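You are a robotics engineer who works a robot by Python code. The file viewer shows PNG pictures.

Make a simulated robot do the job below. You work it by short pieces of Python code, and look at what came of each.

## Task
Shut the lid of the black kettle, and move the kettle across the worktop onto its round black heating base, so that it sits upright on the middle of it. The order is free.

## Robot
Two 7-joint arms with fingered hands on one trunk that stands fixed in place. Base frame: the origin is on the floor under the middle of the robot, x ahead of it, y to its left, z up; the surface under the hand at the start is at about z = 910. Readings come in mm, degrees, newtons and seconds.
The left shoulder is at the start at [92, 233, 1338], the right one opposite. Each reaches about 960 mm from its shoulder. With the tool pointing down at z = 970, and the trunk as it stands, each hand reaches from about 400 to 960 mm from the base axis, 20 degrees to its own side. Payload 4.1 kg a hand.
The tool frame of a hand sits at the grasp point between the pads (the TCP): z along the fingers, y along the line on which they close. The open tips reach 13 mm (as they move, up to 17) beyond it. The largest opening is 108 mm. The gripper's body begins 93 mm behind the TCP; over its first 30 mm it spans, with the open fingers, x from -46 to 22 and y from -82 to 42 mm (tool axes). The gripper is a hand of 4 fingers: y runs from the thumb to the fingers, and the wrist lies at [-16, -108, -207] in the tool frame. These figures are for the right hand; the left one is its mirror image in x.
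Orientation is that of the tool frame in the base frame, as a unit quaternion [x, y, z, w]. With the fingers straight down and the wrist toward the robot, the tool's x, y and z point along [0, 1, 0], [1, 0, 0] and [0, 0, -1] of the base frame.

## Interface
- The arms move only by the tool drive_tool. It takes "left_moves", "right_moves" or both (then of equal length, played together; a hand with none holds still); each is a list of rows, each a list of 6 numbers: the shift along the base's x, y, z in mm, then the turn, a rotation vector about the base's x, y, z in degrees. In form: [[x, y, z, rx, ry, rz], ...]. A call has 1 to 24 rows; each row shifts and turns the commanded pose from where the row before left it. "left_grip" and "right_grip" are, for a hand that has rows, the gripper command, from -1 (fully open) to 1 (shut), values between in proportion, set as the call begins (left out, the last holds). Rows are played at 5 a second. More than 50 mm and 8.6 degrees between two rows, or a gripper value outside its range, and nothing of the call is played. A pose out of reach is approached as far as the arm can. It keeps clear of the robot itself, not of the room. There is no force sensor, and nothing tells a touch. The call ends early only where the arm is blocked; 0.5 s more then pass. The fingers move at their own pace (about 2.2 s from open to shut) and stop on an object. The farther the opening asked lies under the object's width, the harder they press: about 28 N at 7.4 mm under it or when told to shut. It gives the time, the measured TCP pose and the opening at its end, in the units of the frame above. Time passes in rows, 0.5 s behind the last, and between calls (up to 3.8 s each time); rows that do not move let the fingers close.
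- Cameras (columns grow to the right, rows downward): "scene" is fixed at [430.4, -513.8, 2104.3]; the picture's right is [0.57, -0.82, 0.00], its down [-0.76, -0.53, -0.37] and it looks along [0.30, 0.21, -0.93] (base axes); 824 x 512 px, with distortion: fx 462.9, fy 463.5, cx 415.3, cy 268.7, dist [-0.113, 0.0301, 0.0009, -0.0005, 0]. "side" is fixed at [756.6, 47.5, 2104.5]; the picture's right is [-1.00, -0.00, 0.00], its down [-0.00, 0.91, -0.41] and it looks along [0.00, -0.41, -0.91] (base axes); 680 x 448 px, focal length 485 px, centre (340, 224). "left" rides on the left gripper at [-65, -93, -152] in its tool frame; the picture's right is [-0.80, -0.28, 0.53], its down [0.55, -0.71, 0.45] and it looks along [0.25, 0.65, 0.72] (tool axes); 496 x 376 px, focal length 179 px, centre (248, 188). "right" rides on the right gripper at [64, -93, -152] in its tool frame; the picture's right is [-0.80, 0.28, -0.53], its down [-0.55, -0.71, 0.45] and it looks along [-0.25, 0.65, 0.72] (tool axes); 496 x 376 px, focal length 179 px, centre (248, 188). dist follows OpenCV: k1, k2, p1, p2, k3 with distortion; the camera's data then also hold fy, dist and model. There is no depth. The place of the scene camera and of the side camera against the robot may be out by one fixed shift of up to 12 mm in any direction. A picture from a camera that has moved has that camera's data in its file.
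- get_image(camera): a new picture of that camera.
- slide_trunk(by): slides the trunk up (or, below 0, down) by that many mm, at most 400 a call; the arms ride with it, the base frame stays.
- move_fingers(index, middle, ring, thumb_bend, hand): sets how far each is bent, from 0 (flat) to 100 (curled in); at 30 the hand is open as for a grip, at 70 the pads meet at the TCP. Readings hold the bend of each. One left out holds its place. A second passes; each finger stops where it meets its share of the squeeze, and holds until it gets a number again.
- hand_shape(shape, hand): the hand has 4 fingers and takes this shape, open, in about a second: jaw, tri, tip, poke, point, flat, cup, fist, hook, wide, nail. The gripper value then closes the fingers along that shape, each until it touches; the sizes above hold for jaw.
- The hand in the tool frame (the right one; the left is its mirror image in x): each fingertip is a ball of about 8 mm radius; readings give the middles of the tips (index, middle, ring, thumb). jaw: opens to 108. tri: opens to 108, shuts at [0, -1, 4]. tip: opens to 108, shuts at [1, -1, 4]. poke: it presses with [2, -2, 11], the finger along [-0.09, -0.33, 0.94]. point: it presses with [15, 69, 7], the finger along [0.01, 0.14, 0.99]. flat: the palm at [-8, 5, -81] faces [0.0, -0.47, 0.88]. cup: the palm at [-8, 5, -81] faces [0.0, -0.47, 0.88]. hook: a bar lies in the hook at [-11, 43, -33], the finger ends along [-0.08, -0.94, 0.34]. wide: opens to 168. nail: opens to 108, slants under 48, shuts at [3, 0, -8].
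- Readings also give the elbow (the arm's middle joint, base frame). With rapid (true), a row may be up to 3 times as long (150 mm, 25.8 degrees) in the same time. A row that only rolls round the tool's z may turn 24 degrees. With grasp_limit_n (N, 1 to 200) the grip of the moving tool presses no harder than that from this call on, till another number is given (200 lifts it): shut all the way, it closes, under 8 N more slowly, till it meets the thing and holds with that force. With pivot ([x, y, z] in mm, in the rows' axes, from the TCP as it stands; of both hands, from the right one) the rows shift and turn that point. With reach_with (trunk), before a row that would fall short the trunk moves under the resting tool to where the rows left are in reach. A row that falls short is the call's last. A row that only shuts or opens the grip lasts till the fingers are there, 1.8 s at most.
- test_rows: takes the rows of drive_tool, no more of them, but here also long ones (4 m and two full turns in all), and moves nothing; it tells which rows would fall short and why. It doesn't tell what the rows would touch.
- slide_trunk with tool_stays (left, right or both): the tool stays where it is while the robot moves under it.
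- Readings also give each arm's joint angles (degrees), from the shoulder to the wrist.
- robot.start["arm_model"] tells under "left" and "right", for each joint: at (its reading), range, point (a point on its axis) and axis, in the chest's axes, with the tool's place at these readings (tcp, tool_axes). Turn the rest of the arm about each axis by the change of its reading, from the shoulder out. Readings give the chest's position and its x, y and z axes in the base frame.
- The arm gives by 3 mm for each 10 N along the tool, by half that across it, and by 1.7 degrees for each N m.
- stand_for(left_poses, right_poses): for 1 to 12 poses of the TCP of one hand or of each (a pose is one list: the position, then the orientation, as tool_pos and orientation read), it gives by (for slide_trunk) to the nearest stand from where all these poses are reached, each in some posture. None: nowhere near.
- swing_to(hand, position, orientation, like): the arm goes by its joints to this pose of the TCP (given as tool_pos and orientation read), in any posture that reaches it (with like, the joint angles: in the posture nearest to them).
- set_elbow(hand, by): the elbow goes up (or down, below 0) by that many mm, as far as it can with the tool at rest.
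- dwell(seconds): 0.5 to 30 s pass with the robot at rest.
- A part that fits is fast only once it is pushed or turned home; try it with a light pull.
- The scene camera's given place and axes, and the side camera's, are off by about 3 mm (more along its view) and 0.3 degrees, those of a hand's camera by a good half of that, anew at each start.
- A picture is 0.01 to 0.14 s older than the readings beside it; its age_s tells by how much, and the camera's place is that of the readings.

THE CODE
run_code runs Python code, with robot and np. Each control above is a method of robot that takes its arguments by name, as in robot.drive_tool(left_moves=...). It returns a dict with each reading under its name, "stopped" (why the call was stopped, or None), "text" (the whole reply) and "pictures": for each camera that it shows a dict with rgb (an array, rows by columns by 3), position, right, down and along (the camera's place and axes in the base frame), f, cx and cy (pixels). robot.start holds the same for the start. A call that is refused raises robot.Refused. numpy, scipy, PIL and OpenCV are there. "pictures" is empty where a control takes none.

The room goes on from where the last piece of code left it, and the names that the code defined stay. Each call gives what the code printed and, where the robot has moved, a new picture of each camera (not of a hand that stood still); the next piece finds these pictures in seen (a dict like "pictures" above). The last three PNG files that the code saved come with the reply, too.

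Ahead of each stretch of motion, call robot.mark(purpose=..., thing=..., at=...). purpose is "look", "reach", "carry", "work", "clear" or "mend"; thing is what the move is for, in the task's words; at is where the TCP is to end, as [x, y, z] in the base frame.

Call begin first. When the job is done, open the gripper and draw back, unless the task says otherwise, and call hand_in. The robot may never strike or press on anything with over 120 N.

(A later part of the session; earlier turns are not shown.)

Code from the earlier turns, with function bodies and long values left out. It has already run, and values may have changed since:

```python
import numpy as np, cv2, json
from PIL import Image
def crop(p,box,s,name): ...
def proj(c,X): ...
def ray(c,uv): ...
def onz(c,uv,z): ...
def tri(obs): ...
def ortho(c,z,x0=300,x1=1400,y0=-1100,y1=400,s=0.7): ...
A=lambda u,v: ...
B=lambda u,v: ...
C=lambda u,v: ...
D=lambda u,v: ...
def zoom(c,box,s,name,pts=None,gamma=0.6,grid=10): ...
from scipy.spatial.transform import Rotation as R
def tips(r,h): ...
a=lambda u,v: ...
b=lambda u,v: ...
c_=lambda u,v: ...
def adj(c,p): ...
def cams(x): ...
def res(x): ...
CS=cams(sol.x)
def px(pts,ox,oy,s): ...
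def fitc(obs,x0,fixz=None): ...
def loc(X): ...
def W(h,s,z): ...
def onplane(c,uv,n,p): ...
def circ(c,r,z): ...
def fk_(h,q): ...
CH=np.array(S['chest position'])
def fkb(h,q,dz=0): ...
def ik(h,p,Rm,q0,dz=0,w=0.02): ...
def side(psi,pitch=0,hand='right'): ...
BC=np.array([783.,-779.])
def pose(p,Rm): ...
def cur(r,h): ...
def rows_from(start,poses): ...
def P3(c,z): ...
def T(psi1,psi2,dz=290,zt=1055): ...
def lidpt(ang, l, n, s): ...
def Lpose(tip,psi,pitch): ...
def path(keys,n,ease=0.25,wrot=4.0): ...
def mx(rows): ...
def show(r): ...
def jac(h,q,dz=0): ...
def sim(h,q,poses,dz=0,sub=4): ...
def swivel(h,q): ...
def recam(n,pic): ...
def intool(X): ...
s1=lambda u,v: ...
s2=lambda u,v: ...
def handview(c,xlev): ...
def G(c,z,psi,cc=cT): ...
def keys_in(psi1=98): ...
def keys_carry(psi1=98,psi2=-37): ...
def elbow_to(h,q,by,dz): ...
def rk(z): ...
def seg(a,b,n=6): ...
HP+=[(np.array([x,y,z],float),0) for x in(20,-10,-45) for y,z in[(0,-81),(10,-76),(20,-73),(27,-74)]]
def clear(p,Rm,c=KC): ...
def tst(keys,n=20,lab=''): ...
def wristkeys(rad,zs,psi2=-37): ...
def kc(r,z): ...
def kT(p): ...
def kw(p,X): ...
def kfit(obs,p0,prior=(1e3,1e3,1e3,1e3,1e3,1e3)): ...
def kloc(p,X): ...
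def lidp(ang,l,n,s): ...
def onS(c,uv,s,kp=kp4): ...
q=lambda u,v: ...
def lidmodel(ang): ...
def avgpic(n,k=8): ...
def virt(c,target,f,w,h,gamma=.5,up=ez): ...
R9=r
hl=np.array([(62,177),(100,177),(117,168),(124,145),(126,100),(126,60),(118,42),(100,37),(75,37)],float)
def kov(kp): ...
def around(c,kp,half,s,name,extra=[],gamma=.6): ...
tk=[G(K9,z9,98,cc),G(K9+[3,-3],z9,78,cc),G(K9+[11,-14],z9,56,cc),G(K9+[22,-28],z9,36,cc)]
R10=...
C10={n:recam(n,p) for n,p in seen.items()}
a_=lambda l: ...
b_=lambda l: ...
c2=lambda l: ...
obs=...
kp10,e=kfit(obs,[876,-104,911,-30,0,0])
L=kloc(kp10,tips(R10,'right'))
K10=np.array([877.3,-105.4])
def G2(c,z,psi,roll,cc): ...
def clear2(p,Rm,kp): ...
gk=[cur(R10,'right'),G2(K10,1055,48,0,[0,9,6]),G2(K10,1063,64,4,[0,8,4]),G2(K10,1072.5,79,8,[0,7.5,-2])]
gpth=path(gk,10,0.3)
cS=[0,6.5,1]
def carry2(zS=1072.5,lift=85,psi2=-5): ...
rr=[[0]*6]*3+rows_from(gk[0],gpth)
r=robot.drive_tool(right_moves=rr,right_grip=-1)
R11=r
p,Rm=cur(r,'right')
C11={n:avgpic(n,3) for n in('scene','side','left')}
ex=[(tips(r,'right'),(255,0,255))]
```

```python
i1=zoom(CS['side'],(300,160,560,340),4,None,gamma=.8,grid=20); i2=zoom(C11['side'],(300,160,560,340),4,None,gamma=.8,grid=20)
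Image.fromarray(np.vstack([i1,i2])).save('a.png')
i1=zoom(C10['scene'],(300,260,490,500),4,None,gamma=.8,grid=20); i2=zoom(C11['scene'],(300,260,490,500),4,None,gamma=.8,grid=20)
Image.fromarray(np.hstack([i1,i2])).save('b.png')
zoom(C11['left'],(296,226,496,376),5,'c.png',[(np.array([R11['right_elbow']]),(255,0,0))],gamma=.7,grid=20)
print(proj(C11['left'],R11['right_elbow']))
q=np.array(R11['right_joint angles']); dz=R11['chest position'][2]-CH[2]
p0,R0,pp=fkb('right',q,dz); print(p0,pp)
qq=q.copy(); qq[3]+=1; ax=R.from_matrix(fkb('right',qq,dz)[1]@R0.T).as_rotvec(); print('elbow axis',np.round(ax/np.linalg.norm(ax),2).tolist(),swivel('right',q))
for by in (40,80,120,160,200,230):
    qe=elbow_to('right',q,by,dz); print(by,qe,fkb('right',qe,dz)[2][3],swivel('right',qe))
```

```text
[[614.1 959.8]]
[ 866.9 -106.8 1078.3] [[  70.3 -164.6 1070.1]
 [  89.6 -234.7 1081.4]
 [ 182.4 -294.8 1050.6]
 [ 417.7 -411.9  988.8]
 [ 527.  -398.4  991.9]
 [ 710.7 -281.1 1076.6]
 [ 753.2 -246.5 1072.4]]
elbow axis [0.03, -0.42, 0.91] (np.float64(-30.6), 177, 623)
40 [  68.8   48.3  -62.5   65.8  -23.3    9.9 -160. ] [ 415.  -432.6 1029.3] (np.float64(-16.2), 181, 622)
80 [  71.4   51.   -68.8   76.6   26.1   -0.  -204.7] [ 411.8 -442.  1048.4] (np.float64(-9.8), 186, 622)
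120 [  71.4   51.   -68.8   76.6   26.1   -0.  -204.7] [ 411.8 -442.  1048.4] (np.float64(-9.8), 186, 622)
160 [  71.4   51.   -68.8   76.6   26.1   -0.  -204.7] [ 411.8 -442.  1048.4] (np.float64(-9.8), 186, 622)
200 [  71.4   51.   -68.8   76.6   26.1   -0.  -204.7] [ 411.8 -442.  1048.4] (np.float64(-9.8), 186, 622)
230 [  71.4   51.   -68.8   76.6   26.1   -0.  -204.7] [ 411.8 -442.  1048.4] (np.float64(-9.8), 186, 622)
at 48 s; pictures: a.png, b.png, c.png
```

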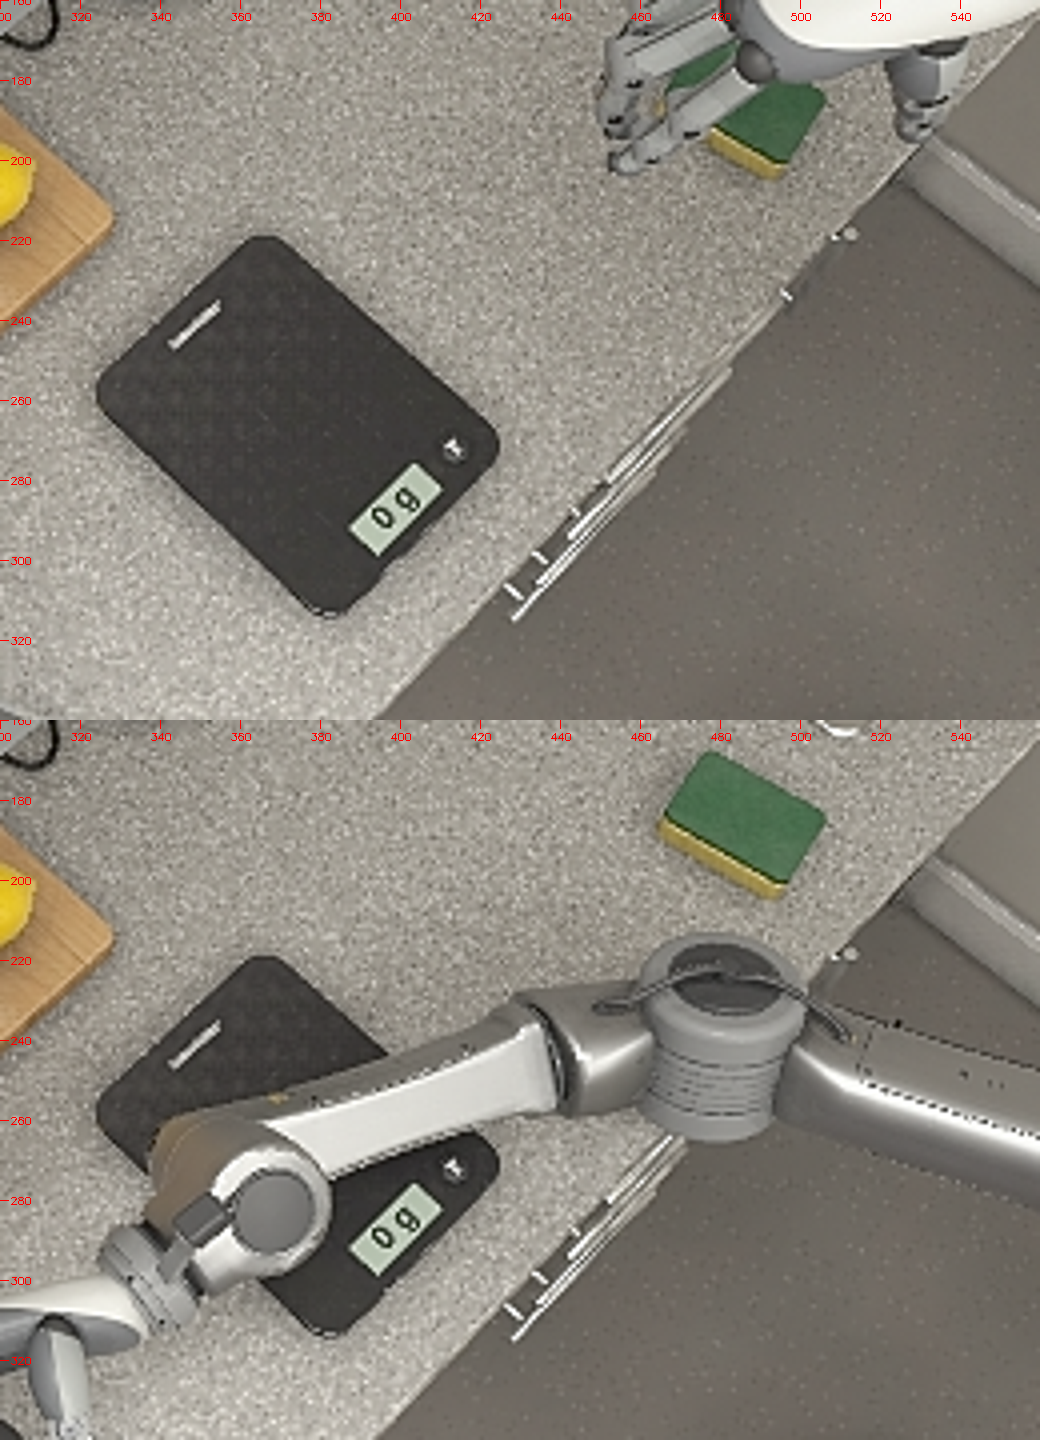

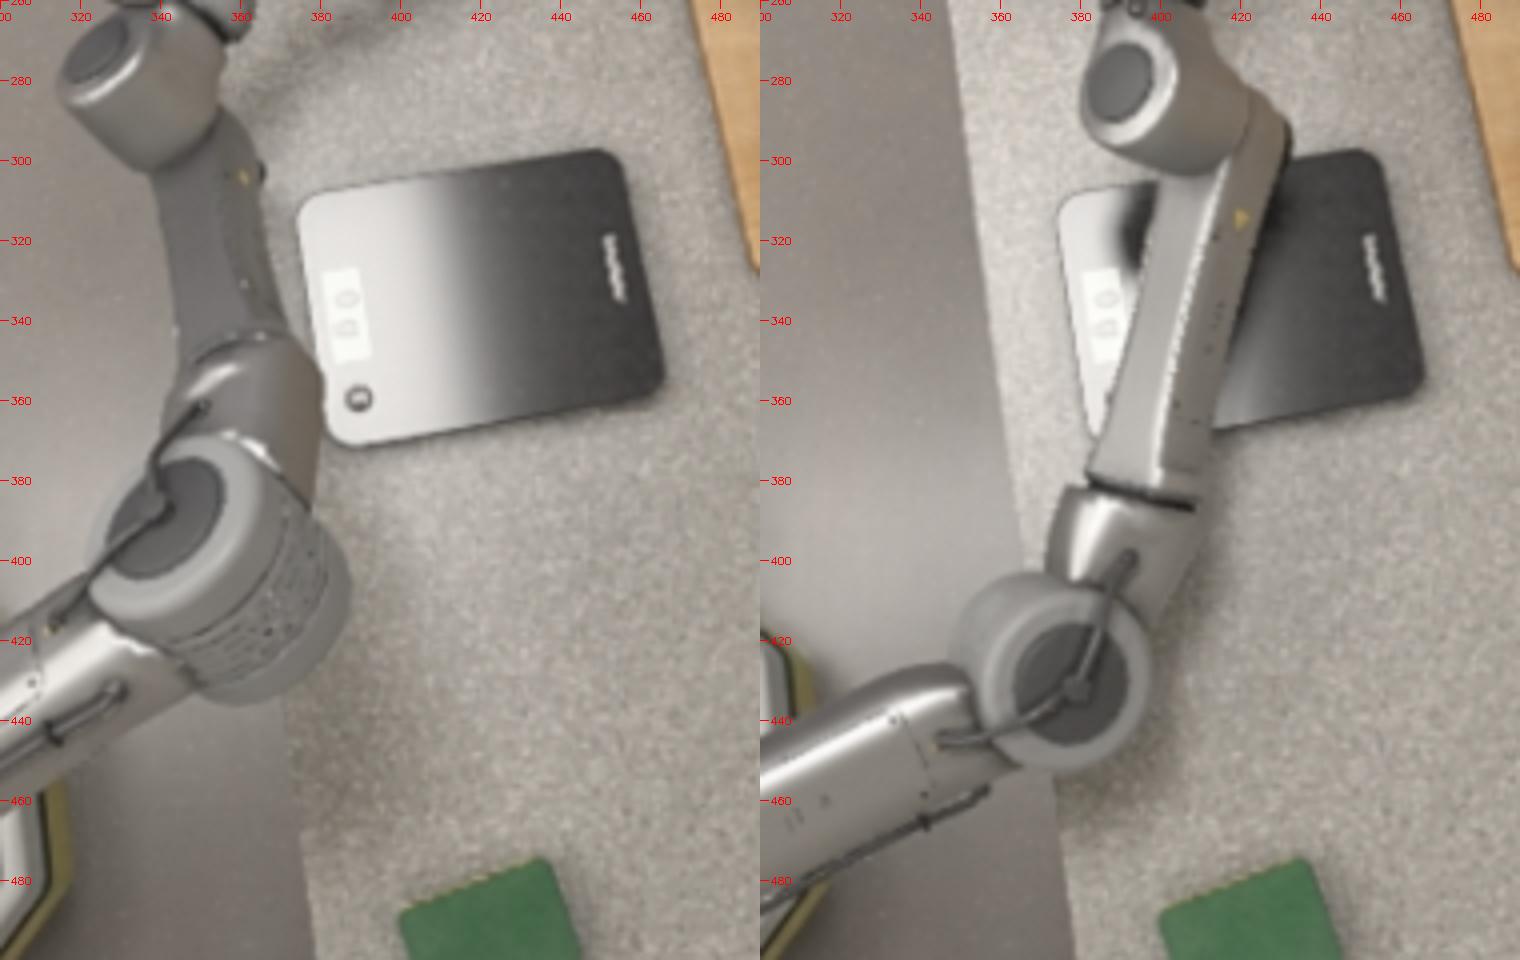

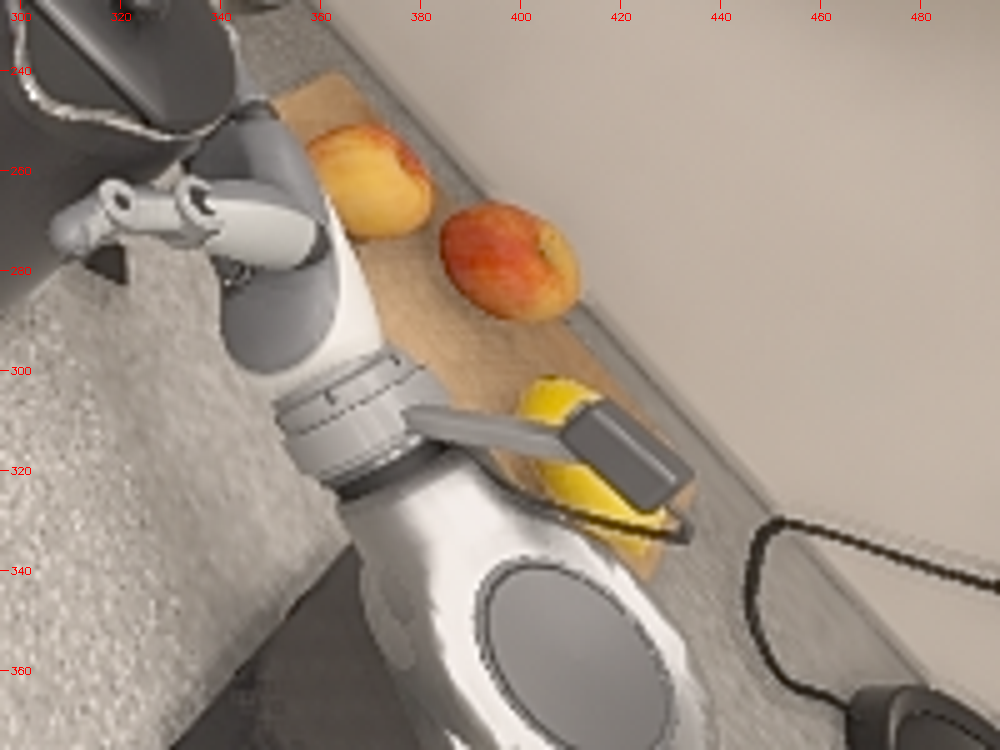

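```python
def simrel(h,r0,rows,dz=None,sub=3,lam=0.0):
    q=np.array(r0[h+'_joint angles'],float); dz=r0['chest position'][2]-CH[2] if dz is None else dz
    p,Rm,_=fkb(h,q,dz); out=[]
    for row in rows:
        for k in range(sub):
            p=p+np.array(row[:3])/sub; Rm=R.from_rotvec(np.radians(row[3:])/sub).as_matrix()@Rm
            for it in range(2):
                pp,RR,_=fkb(h,q,dz); e=np.r_[p-pp,np.degrees(R.from_matrix(Rm@RR.T).as_rotvec())]
                q=q+np.linalg.pinv(jac(h,q,dz))@e
        out.append((q.copy(),fkb(h,q,dz)[2][3]))
    return out
o=simrel('right',R9,rows_from(tk[0],path(tk,14,0.3)))
for x in o[1::2]: print(*x)
print('actual',R10['right_joint angles'],R10['right_elbow'])
o=simrel('right',R10,rows_from(gk[0],gpth))
for x in o: print(*x)
print('actual',R11['right_joint angles'],R11['right_elbow'])
# all postures at the present pose by elbow swivel
def family(p,Rm,dz,q0,n=60,step=4,sgn=1):
    q,e=ik('right',p,Rm,np.array(q0,float),dz,w=.001); out=[]; nprev=None
    for i in range(n):
        nv=np.linalg.svd(jac('right',q,dz))[2][-1]
        if nprev is None: nv=nv*np.sign(fkb('right',q+nv*.1,dz)[2][3][2]-fkb('right',q,dz)[2][3][2])*sgn
        elif nv@nprev<0: nv=-nv
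        nprev=nv; q=q+nv*step
        for it in range(2):
            pp,RR,_=fkb('right',q,dz); q=q+np.linalg.pinv(jac('right',q,dz))@np.r_[p-pp,np.degrees(R.from_matrix(Rm@RR.T).as_rotvec())]
        out.append((q.copy(),fkb('right',q,dz)[2][3]))
    return out
print('raise elbow here')
for x in family(p0,R0,dz,R11['right_joint angles'],50,5)[::4]: print(*x)
```

```text
[  94.5   45.2 -105.8   48.6 -136.8  -42.5  -19.5] [ 443.8 -371.9 1160.6]
[  93.1   50.4 -100.5   60.5 -128.3  -26.8  -32.4] [ 429.1 -403.5 1162.8]
[  81.1   53.5  -79.5   69.3 -114.3   -8.   -60.2] [ 415.8 -438.4 1109.1]
[  54.8   38.3  -26.5   78.  -138.8   23.8  -75.7] [ 400.5 -409.3  943.3]
[  50.5   28.4  -14.2   85.7 -163.7   38.3  -67.3] [ 397.3 -363.6  895.4]
[  49.5   21.4   -9.9   89.5 -180.5   47.4  -62.5] [ 397.8 -324.1  874.5]
[  49.6   18.9   -9.    90.3 -186.8   50.5  -60.8] [ 398.6 -308.4  869.8]
actual [98.2, 46.6, -115.7, 89.1, -4.6, -59.3, -138.3] [438.5, -376.1, 1174.6]
[  97.9   47.2 -115.6   88.8   -6.4  -57.5 -137.5] [ 436.1 -380.3 1176.2]
[  97.1   48.9 -115.2   87.8  -11.4  -52.6 -135.1] [ 431.7 -391.4 1173.7]
[  95.6   50.9 -113.7   85.3  -19.3  -45.4 -130.8] [ 426.3 -404.8 1168.1]
[  93.8   52.6 -110.8   82.1  -27.6  -36.9 -125.3] [ 421.3 -416.9 1161.2]
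[  90.9   53.9 -105.3   77.6  -38.5  -27.3 -117.9] [ 417.3 -427.9 1148.8]
[  85.    54.4  -93.    71.8  -56.2  -15.3 -107.1] [ 414.5 -438.4 1121.7]
[  63.2   45.9  -46.9   65.7  -80.5   11.2 -113.8] [ 409.  -431.6  999.4]
[  61.1   40.7  -38.    61.   -71.1   20.7 -130. ] [ 415.6 -408.5  976.4]
[  61.3   38.3  -34.4   57.3  -66.6   26.8 -137.3] [ 420.7 -395.4  971.8]
[  61.5   37.5  -33.5   55.9  -65.2   28.9 -139.4] [ 422.9 -390.9  971.8]
actual [63.0, 42.1, -42.2, 59.7, -60.5, 21.3, -137.1] [417.6, -413.0, 991.4]
raise elbow here
[  63.7   43.   -44.8   60.1  -57.    19.9 -138.7] [ 417.4 -415.   993.9]
[  66.2   45.8  -53.9   62.2  -42.5   15.  -146.6] [ 416.3 -424.7 1011.9]
[  68.2   47.8  -60.9   64.9  -27.7   11.  -156.6] [ 415.3 -431.1 1025.8]
[  69.8   49.2  -65.6   67.9  -13.     7.7 -168.2] [ 414.3 -435.5 1036.1]
[  70.9   50.1  -68.4   71.2    1.5    4.8 -180.9] [ 413.3 -438.6 1043.2]
[  71.4   50.7  -69.3   74.4   15.7    2.1 -194.3] [ 412.4 -440.8 1047.4]
[  71.4   51.   -68.4   77.3   29.4   -0.7 -208.2] [ 411.6 -442.3 1048.3]
[  70.5   50.8  -65.3   79.6   42.4   -4.  -222.5] [ 410.9 -442.7 1044.7]
[  68.5   49.7  -59.4   81.3   53.8   -8.5 -236.7] [ 410.4 -440.8 1033.3]
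[  64.8   46.8  -49.8   82.    61.5  -15.2 -249.9] [ 410.5 -433.3 1009.1]
[  60.3   41.6  -37.4   82.1   63.8  -23.8 -260.7] [ 411.5 -415.   974.5]
[  56.8   34.5  -24.6   81.7   62.2  -33.3 -269.6] [ 413.5 -384.5  939.3]
[  55.    26.2  -12.1   81.2   58.4  -42.8 -277.6] [ 416.5 -343.1  911.3]
at 48 s; pictures: none, as the robot has not moved
```

```python
def fake(q,dz): return {'right_joint angles':q,'chest position':[0,0,CH[2]+dz]}
fam=family(p0,R0,dz,R11['right_joint angles'],50,5)
cur11=cur(R11,'right')
def carry3(zS=1072.5,lift=85,psi2=-5,mid=((850,-190,66),(785,-380,36),(745,-570,10),(755,-710,None))):
    ks=[G2(K10,zS,79,8,cS),G2(K10,zS+30,79,8,cS)]
    for (x,y,ps),f in zip(mid,(.8,1,1,.8)): ks.append(G2((x,y),zS+lift*f,psi2+2 if ps is None else ps,8,cS))
    return ks+[G2(BC,zS+45,psi2,8,cS),G2(BC,zS+10,psi2,8,cS)]
for i in (0,7,11):
  for lift in (85,):
    q=fam[i][0]; rows=rows_from(cur11,[gk[-1]]+path(carry3(lift=lift),26,0))
    o=simrel('right',fake(q,dz),rows); print('start',*fam[i],'lift',lift)
    for j in [0,1,2,3,4,5,6,8,10,12,14,17,20,23,26]: print('   ',j,*o[j],'edge',round((o[j][1][0]-o[j][1][1]-818)/1.414))
```

```text
start [  63.7   43.   -44.8   60.1  -57.    19.9 -138.7] [ 417.4 -415.   993.9] lift 85
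    0 [  63.1   40.9  -42.1   57.7  -54.5   24.3 -143.3] [ 420.6 -404.7  985.8] edge 5
    1 [  66.2   42.9  -43.8   57.8  -55.1   24.7 -139.3] [ 423.8 -410.1 1008.9] edge 11
    2 [  67.9   47.9  -48.5   62.6  -58.6   19.6 -129.7] [ 414.4 -433.9 1030.8] edge 21
    3 [  69.2   54.6  -53.4   67.8  -61.7   15.2 -120.5] [ 396.3 -465.  1054.9] edge 31
    4 [  71.5   61.3  -59.4   72.4  -64.9   10.8 -111.1] [ 374.8 -492.6 1082.5] edge 35
    5 [ 78.5  67.9 -72.2  76.5 -69.9   4.4 -97.4] [ 354.  -510.7 1127.3] edge 33
    6 [  97.5   72.8 -102.4   80.7  -67.3   -7.7  -85.2] [ 332.7 -508.5 1205.5] edge 16
    8 [ 113.    76.2 -127.8   89.7  -44.1  -20.   -98.9] [ 299.1 -510.6 1256.6] edge -6
    10 [ 121.5   79.2 -140.4   96.4  -31.   -27.4 -108.4] [ 270.  -518.  1277.5] edge -21
    12 [ 127.1   81.9 -148.6  100.4  -22.1  -33.  -115.2] [ 246.5 -526.2 1286. ] edge -32
    14 [ 131.2   84.6 -154.5  102.5  -15.5  -37.3 -120.4] [ 225.5 -535.5 1287.5] edge -40
    17 [ 134.8   87.2 -160.6  101.8   -7.2  -42.4 -126. ] [ 206.5 -544.5 1285.3] edge -47
    20 [ 131.9   86.9 -162.1   93.7   -2.7  -42.1 -125.7] [ 212.4 -545.8 1279.2] edge -42
    23 [ 121.8   83.5 -160.4   79.1   -0.3  -37.2 -120.1] [ 243.6 -541.1 1262.5] edge -24
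    26 [ 104.3   78.5 -153.5   62.7   -5.8  -31.  -107.3] [ 288.3 -538.4 1213.4] edge 6
start [  67.8   47.4  -59.3   64.2  -31.4   11.9 -153.9] [ 415.5 -429.7 1022.7] lift 85
    0 [  67.1   45.7  -57.3   61.7  -30.2   16.6 -156.4] [ 418.7 -422.  1015.4] edge 16
    1 [  70.7   47.8  -59.9   61.9  -30.1   16.7 -152.8] [ 420.3 -426.5 1040.5] edge 20
    2 [  72.9   52.3  -64.2   66.8  -31.4   10.9 -146.6] [ 410.2 -446.4 1062.8] edge 27
    3 [  74.5   58.1  -68.4   72.2  -32.     6.2 -141.5] [ 391.6 -473.  1084.9] edge 33
    4 [  76.3   63.8  -72.8   77.1  -32.1    1.7 -137.5] [ 370.6 -496.4 1105.9] edge 35
    5 [  79.6   68.5  -79.3   81.6  -31.3   -3.6 -133.9] [ 351.8 -512.4 1129.7] edge 33
    6 [  83.9   72.8  -86.8   86.   -29.    -9.1 -132. ] [ 332.9 -524.4 1154. ] edge 28
    8 [  92.1   79.6  -99.6   94.1  -21.5  -18.9 -133.7] [ 296.9 -541.4 1189.8] edge 14
    10 [  97.3   84.8 -107.3  100.3  -14.2  -27.1 -138.3] [ 265.2 -554.6 1206.8] edge 1
    12 [  99.8   89.  -111.3  103.9   -8.8  -33.8 -142.2] [ 239.3 -565.2 1212.3] edge -10
    14 [ 100.9   92.6 -113.5  105.7   -5.   -38.9 -145.2] [ 216.2 -574.3 1212.8] edge -19
    17 [ 101.5   96.  -115.6  104.5   -0.2  -45.  -148.2] [ 194.4 -582.  1211. ] edge -29
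    20 [  99.8   95.9 -116.8   95.9    2.3  -45.3 -147.8] [ 195.6 -583.  1207.1] edge -28
    23 [  95.3   92.  -117.9   80.9    3.3  -40.6 -143.9] [ 220.2 -578.  1197. ] edge -14
    26 [  84.6   84.9 -116.2   64.    -3.2  -32.8 -131.5] [ 261.2 -569.4 1161.9] edge 9
start [  69.5   48.9  -64.6   67.1  -16.7    8.5 -165.2] [ 414.5 -434.5 1033.8] lift 85
    0 [  69.2   47.6  -63.8   64.7  -15.7   13.1 -166.5] [ 417.6 -428.2 1029.4] edge 20
    1 [  73.    49.7  -66.7   65.   -15.2   13.1 -163.2] [ 418.6 -432.3 1055.2] edge 23
    2 [  74.8   53.6  -69.6   70.   -15.8    7.3 -158.9] [ 408.4 -450.  1074.1] edge 29
    3 [  75.7   59.   -72.    75.4  -16.     2.7 -155.7] [ 389.9 -475.  1091.4] edge 33
    4 [  76.3   64.1  -74.3   80.2  -15.9   -1.5 -153.2] [ 369.4 -497.6 1106.3] edge 35
    5 [  77.6   68.3  -77.3   84.7  -15.3   -6.4 -151.2] [ 351.5 -513.9 1121.1] edge 33
    6 [  79.4   72.2  -80.8   88.9  -14.1  -11.3 -149.9] [ 333.3 -527.6 1136. ] edge 30
    8 [  82.7   79.2  -86.9   96.3  -10.4  -20.4 -149.8] [ 297.8 -548.8 1160.3] edge 20
    10 [  84.8   84.9  -90.9  101.9   -6.4  -28.4 -151.2] [ 265.9 -564.  1174.7] edge 8
    12 [  85.6   89.2  -93.1  105.1   -3.4  -35.  -152.5] [ 239.5 -574.8 1181.5] edge -3
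    14 [  85.6   93.   -94.4  106.6   -1.1  -40.1 -153.3] [ 216.  -583.  1185.1] edge -13
    17 [  85.2   96.4  -95.9  105.1    2.1  -46.1 -154.4] [ 193.6 -589.5 1187.4] edge -25
    20 [  83.8   96.4  -97.    96.4    4.   -46.4 -154. ] [ 193.7 -590.4 1183.9] edge -24
    23 [  80.9   92.6  -98.1   81.3    4.5  -41.9 -151.6] [ 216.2 -586.5 1171.3] edge -11
    26 [  73.    85.4  -97.2   64.3   -2.2  -33.7 -141.8] [ 253.7 -578.  1135.1] edge 10
at 48 s; pictures: none, as the robot has not moved
```

```python
gS=G2(K10,1072.5,81,8,[0,7.5,-2.5])
robot.mark(purpose='mend',thing='black kettle',at=gS[0].tolist())
r=robot.set_elbow(hand='right',by=38); print(r['stopped'],r['right_elbow'],r['right_joint angles'],r['right_tool_pos'])
st=cur(r,'right'); rr=rows_from(st,path([st,gS],3))
o=simrel('right',r,rr); print(o[-1])
if r['right_elbow'][2]>1015 and o[-1][1][2]>1010:
    r=robot.drive_tool(right_moves=rr)
show(r); R12=r
p,Rm=cur(r,'right'); print(p-gS[0],np.degrees(R.from_matrix(Rm@gS[1].T).as_rotvec())); print(kloc(kp10,tips(r,'right')),clear2(p,Rm,kp10))
C12={n:avgpic(n,3) for n in('scene','side','right')}
ex=[(tips(r,'right'),(255,0,255))]
around(C12['side'],kp10,62,7,'a.png',ex);around(C12['scene'],kp10,58,8,'b.png',ex)
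Image.fromarray(virt(C12['right'],kw(kp10,np.array([[70,0,165.]]))[0],1500,900,700)['rgb']).save('c.png')
```

```text
None [415.7, -431.6, 1021.7] [68.1, 47.5, -59.5, 64.1, -31.6, 12.1, -153.5] [872.2, -107.0, 1076.2]
(array([  67.3,   44.8,  -56.1,   59.5,  -29.6,   20.1, -158.3]), array([ 421.3, -416.8, 1012.3]))
None {'time_s': 50.0, 'left_tool_pos': [692.9, 70.6, 1228.1], 'left_orientation': [0.407, 0.788, -0.227, 0.401], 'left_grip_width': 105.5, 'left_shape': 'jaw', 'left_bend': [30.0, 30.0, 30.0, 31.0], 'left_fingertips': [[-8.8, 60.7, 3.8], [9.3, 62.1, 4.5], [27.8, 61.6, 0.4], [6.8, -61.0, 2.5]], 'left_joint angles': [81.3, 46.3, -34.7, 114.8, 48.9, -94.3, 124.4], 'left_elbow': [435.3, 404.1, 1113.8], 'right_tool_pos': [870.6, -103.6, 1070.0], 'right_orientation': [0.57, 0.419, 0.505, -0.495], 'right_grip_width': 168.2, 'right_shape': 'wide', 'right_bend': [12.0, 14.0, 10.0, 0.0], 'right_fingertips': [[9.3, 90.7, -19.1], [-9.4, 92.0, -19.3], [-28.6, 91.5, -22.6], [-10.0, -90.5, -15.6]], 'right_joint angles': [67.2, 44.8, -56.0, 59.5, -30.0, 19.9, -157.7], 'right_elbow': [419.4, -416.2, 1011.3], 'trunk travel left (down, up)': [-577.0, 363.0], 'chest position': [6.7, 0.2, 1067.9]}
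[ 0.3 -1.8 -2.5] [-0.   0.1 -0.3]
[[ 85.6  11.3 154.4]
 [ 84.4  10.6 135.7]
 [ 82.5   6.5 116.8]
 [-86.7 -47.5 161. ]] [5.5 4.9 5.1 6.2]
a.png (222, 301, 346, 425) 7
b.png (326, 148, 442, 264) 8
at 50 s; pictures: scene, right, side, a.png, b.png, c.png
```

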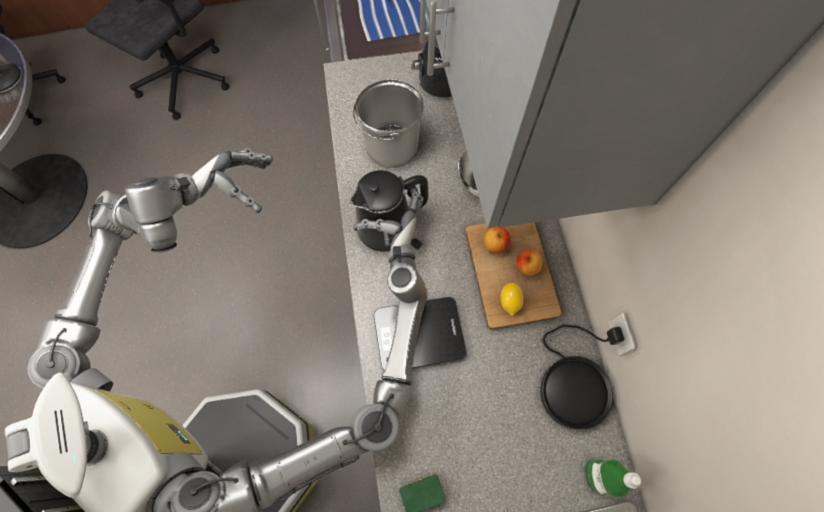

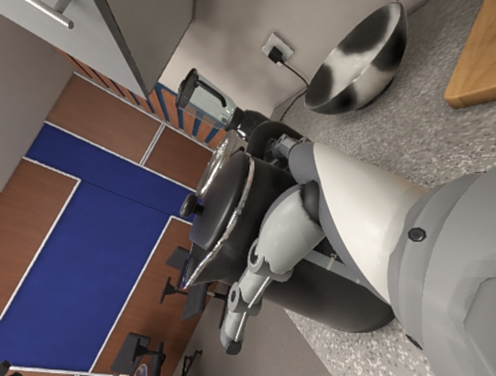

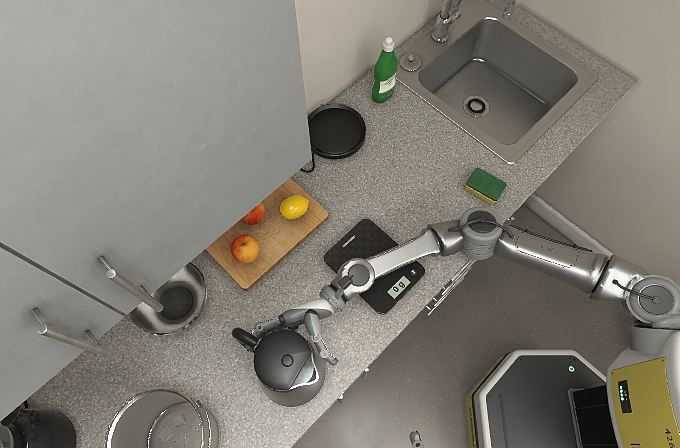

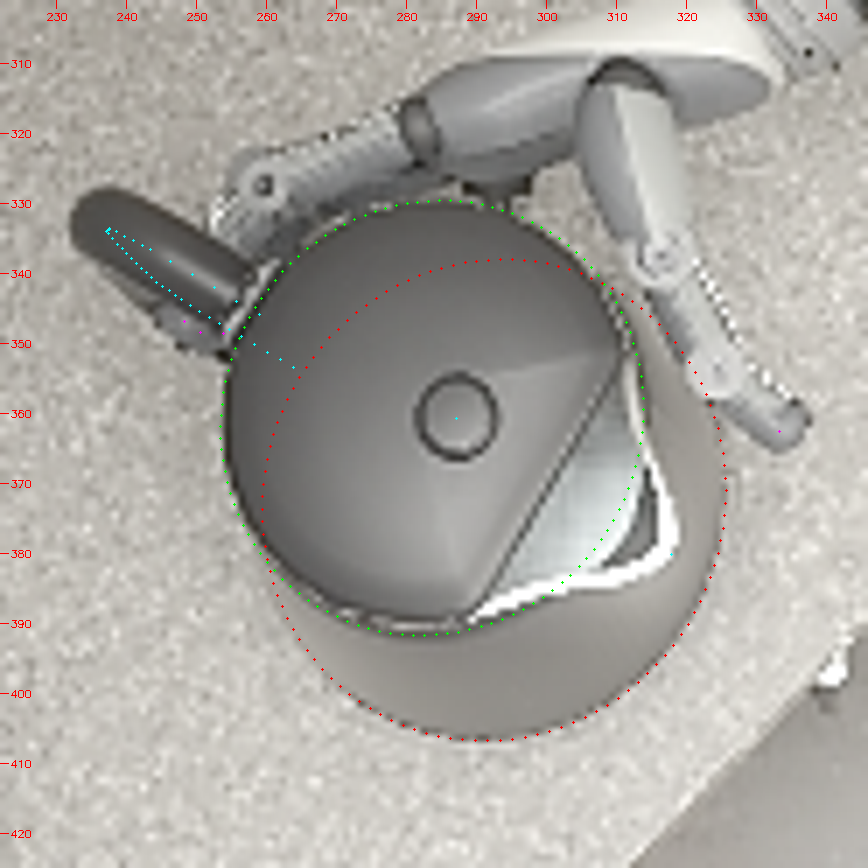

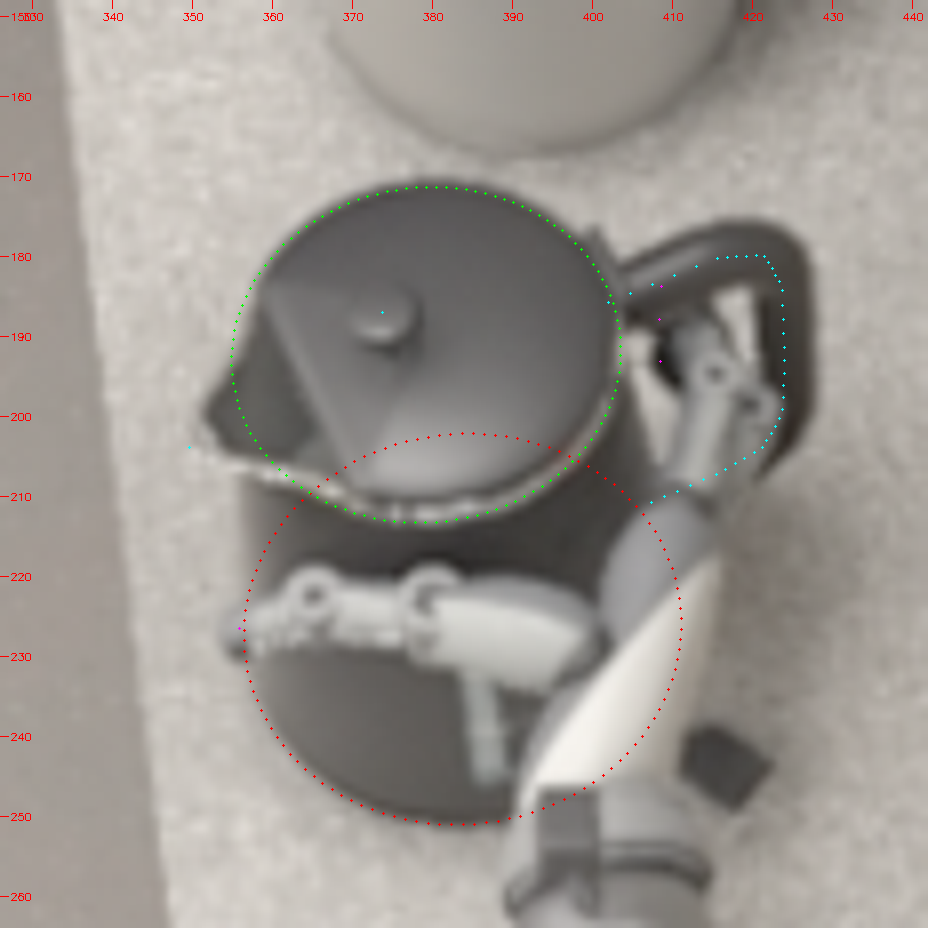

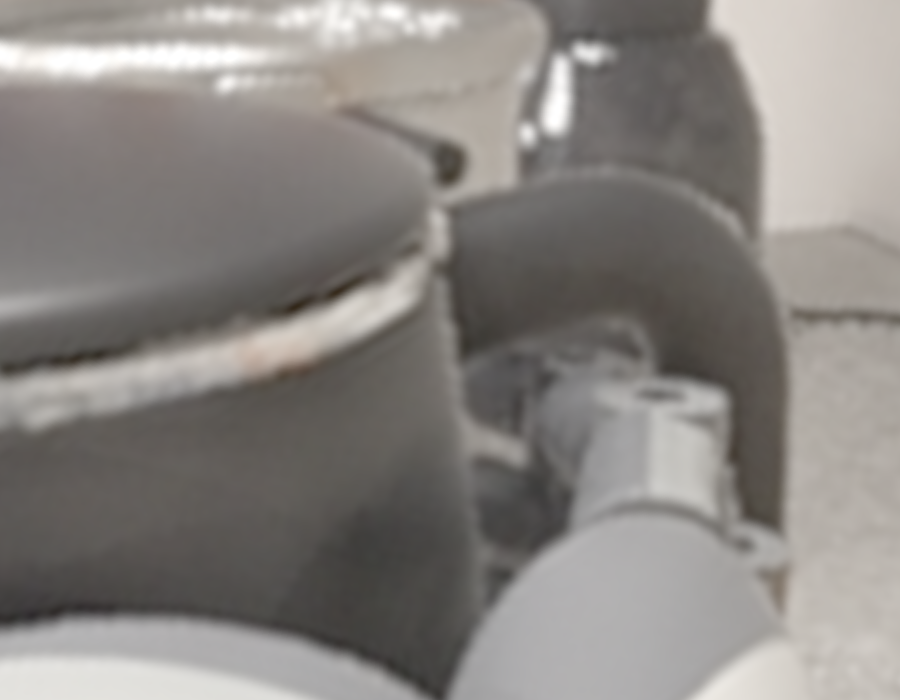

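```python
v=virt(C12['right'],kw(kp10,np.array([[70,0,165.]]))[0],1500,900,700)
print([onS(v,uv,0,kp10).round(1).tolist() for uv in [(467,356),(530,335),(610,315),(450,205),(600,172)]])
robot.mark(purpose='mend',thing='black kettle',at=gS[0].tolist())
r=robot.drive_tool(right_moves=[[0,0,1,0,0,0],[0]*6],right_grip=1); print(r['time_s'],r['right_fingertips'],r['right_grip_width'],r['right_tool_pos'],r['right_bend'])
R13=r; c13=avgpic('right',3); s13=avgpic('side',2)
print(kloc(kp10,tips(r,'right')))
around(s13,kp10,62,7,'a.png',[(tips(r,'right'),(255,0,255))])
zoom(c13,(170,100,420,350),4,'b.png',kov(kp10),gamma=.5,grid=20);
```

```text
[[72.8, -0.0, 163.6], [83.7, -0.0, 164.9], [98.1, -0.0, 165.7], [70.0, -0.0, 186.2], [95.4, 0.0, 188.0]]
55.7 [[7.7, 73.8, -3.9], [-9.9, 78.1, -6.1], [-26.7, 80.4, -13.5], [-9.0, -70.7, -3.0]] 133.2 [870.8, -104.1, 1070.3] [24.0, 22.0, 19.0, 0.0]
[[ 65.   19.4 155.3]
 [ 67.3  17.9 137.2]
 [ 69.6  11.  120.2]
 [-72.1 -29.2 159.7]]
a.png (222, 301, 346, 425) 7
at 57 s; pictures: scene, right, side, a.png, b.png
```

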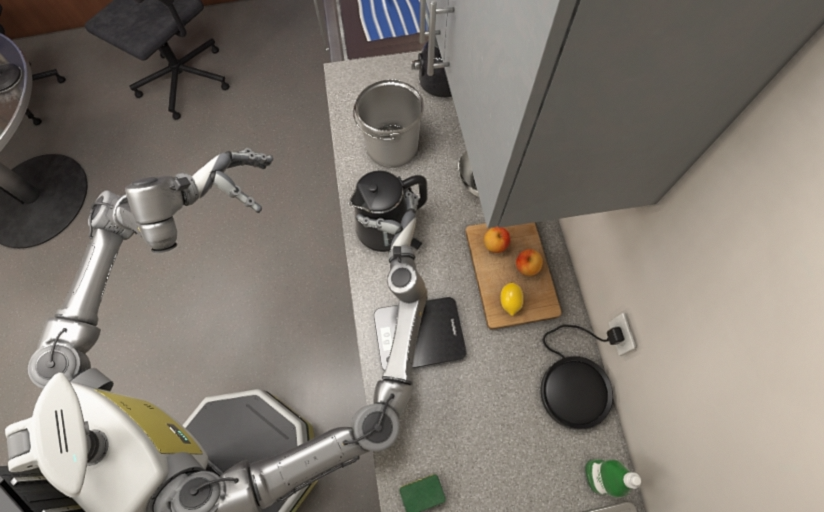

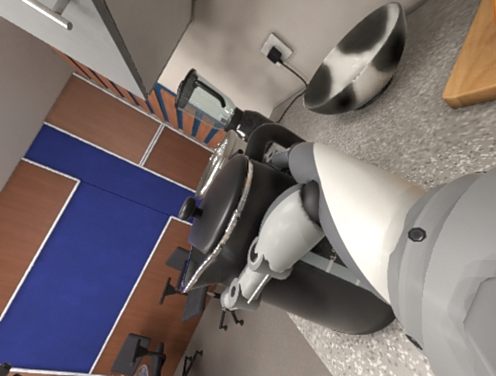

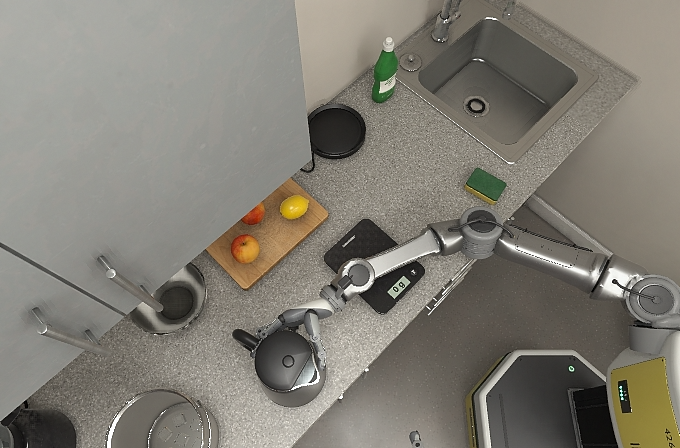

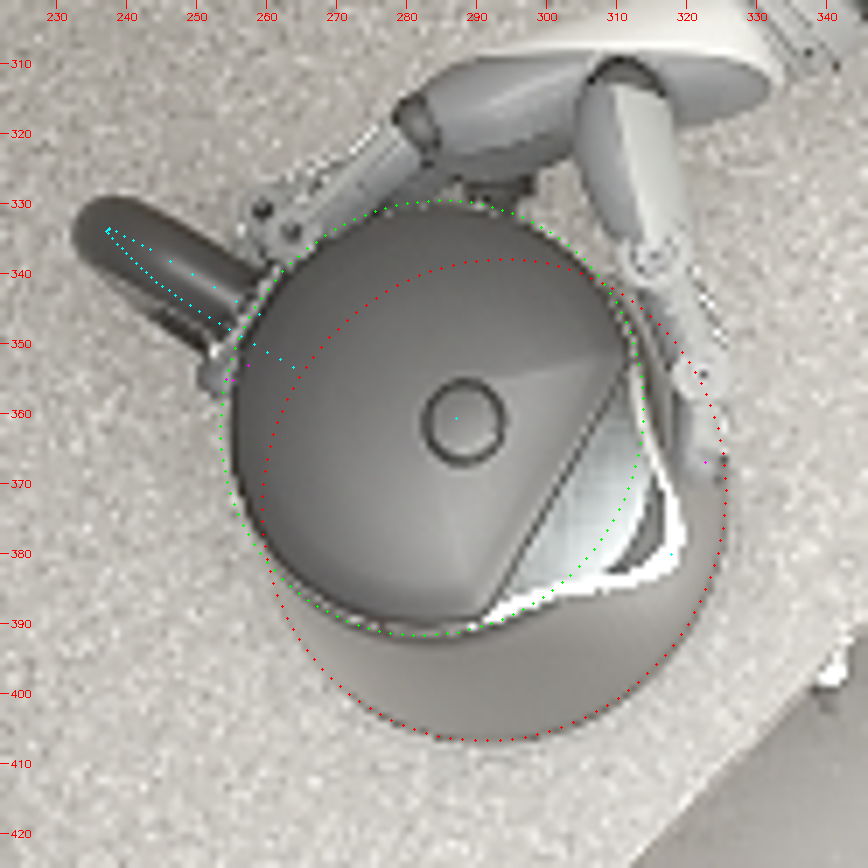

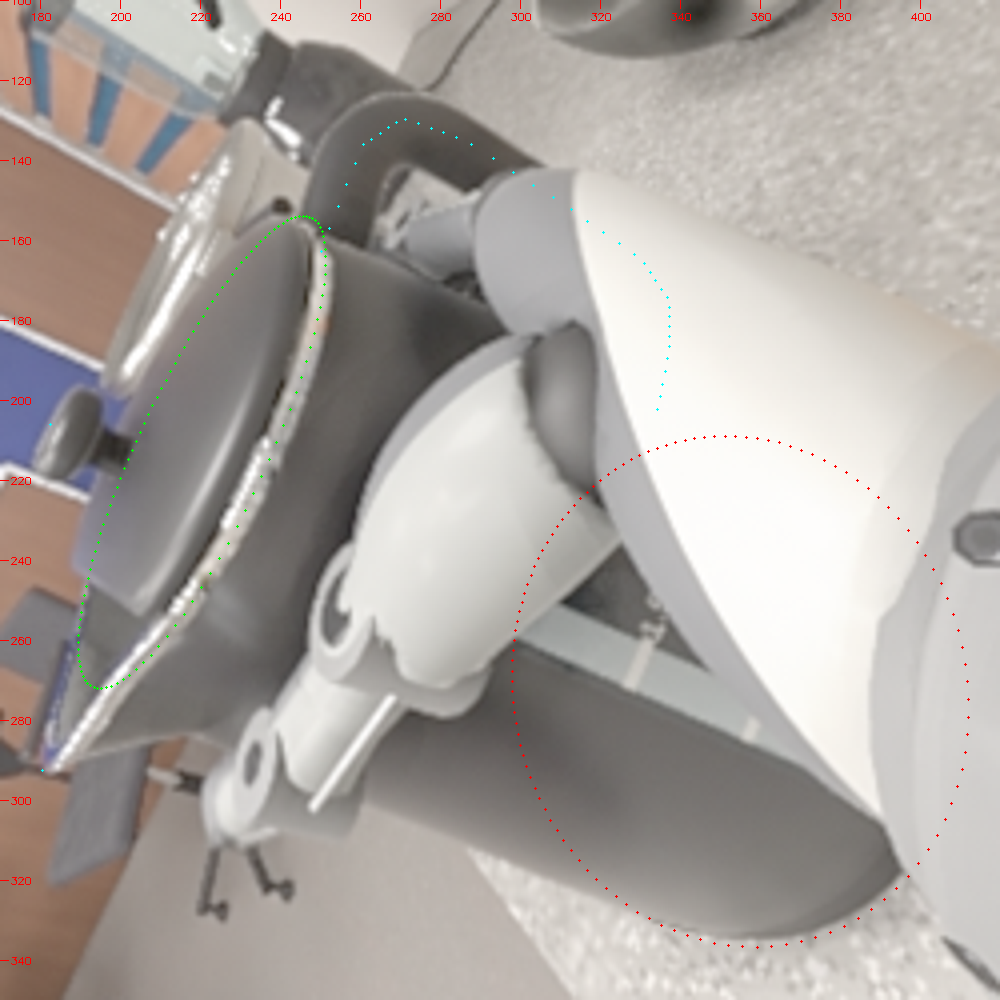

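```python
robot.mark(purpose='carry',thing='black kettle',at=[871,-104,1091])
r=robot.dwell(seconds=0.5); print(r['time_s'],r['right_fingertips'],r['right_grip_width'],r['right_tool_pos'],r['right_bend'])
r=robot.drive_tool(right_moves=[[0,0,z,0,0,0] for z in (2,3,4,4,4,3)]); show(r); R14=r
C14={n:avgpic(n,2) for n in('scene','side','right','left')}
kpg=kp10+[-1,1,18,0,0,0]
ex=[(tips(r,'right'),(255,0,255))]
around(C14['side'],kpg,62,7,'a.png',ex); around(C14['left'],kpg,65,7,'b.png',ex)
zoom(C14['right'],(170,100,420,350),4,'c.png',kov(kpg),gamma=.5,grid=20);
```

```text
58.3 [[7.7, 73.8, -3.9], [-9.9, 78.1, -6.1], [-26.7, 80.4, -13.5], [-8.3, -67.8, -1.0]] 136.1 [870.8, -104.1, 1070.3] [24.0, 22.0, 19.0, 4.0]
None {'time_s': 60.1, 'left_tool_pos': [692.6, 69.6, 1228.6], 'left_orientation': [0.407, 0.789, -0.228, 0.401], 'left_grip_width': 105.5, 'left_shape': 'jaw', 'left_bend': [30.0, 30.0, 30.0, 31.0], 'left_fingertips': [[-8.8, 60.7, 3.8], [9.3, 62.1, 4.5], [27.8, 61.6, 0.4], [6.8, -61.0, 2.5]], 'left_joint angles': [81.3, 46.3, -34.6, 114.9, 48.9, -94.4, 124.5], 'left_elbow': [435.6, 406.9, 1111.4], 'right_tool_pos': [871.0, -102.8, 1088.1], 'right_orientation': [0.572, 0.411, 0.501, -0.502], 'right_grip_width': 134.3, 'right_shape': 'wide', 'right_bend': [25.0, 22.0, 18.0, 1.0], 'right_fingertips': [[2.7, 72.6, -3.4], [-9.9, 78.1, -6.1], [-26.7, 80.4, -13.5], [-7.7, -68.4, -2.3]], 'right_joint angles': [69.6, 46.2, -58.0, 60.0, -30.2, 20.0, -153.6], 'right_elbow': [420.6, -420.1, 1029.5], 'trunk travel left (down, up)': [-577.0, 363.0], 'chest position': [6.7, -0.7, 1067.9]}
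a.png (221, 300, 345, 424) 7
b.png (240, 175, 370, 305) 7
at 63 s; pictures: scene, right, side, a.png, b.png, c.png
```

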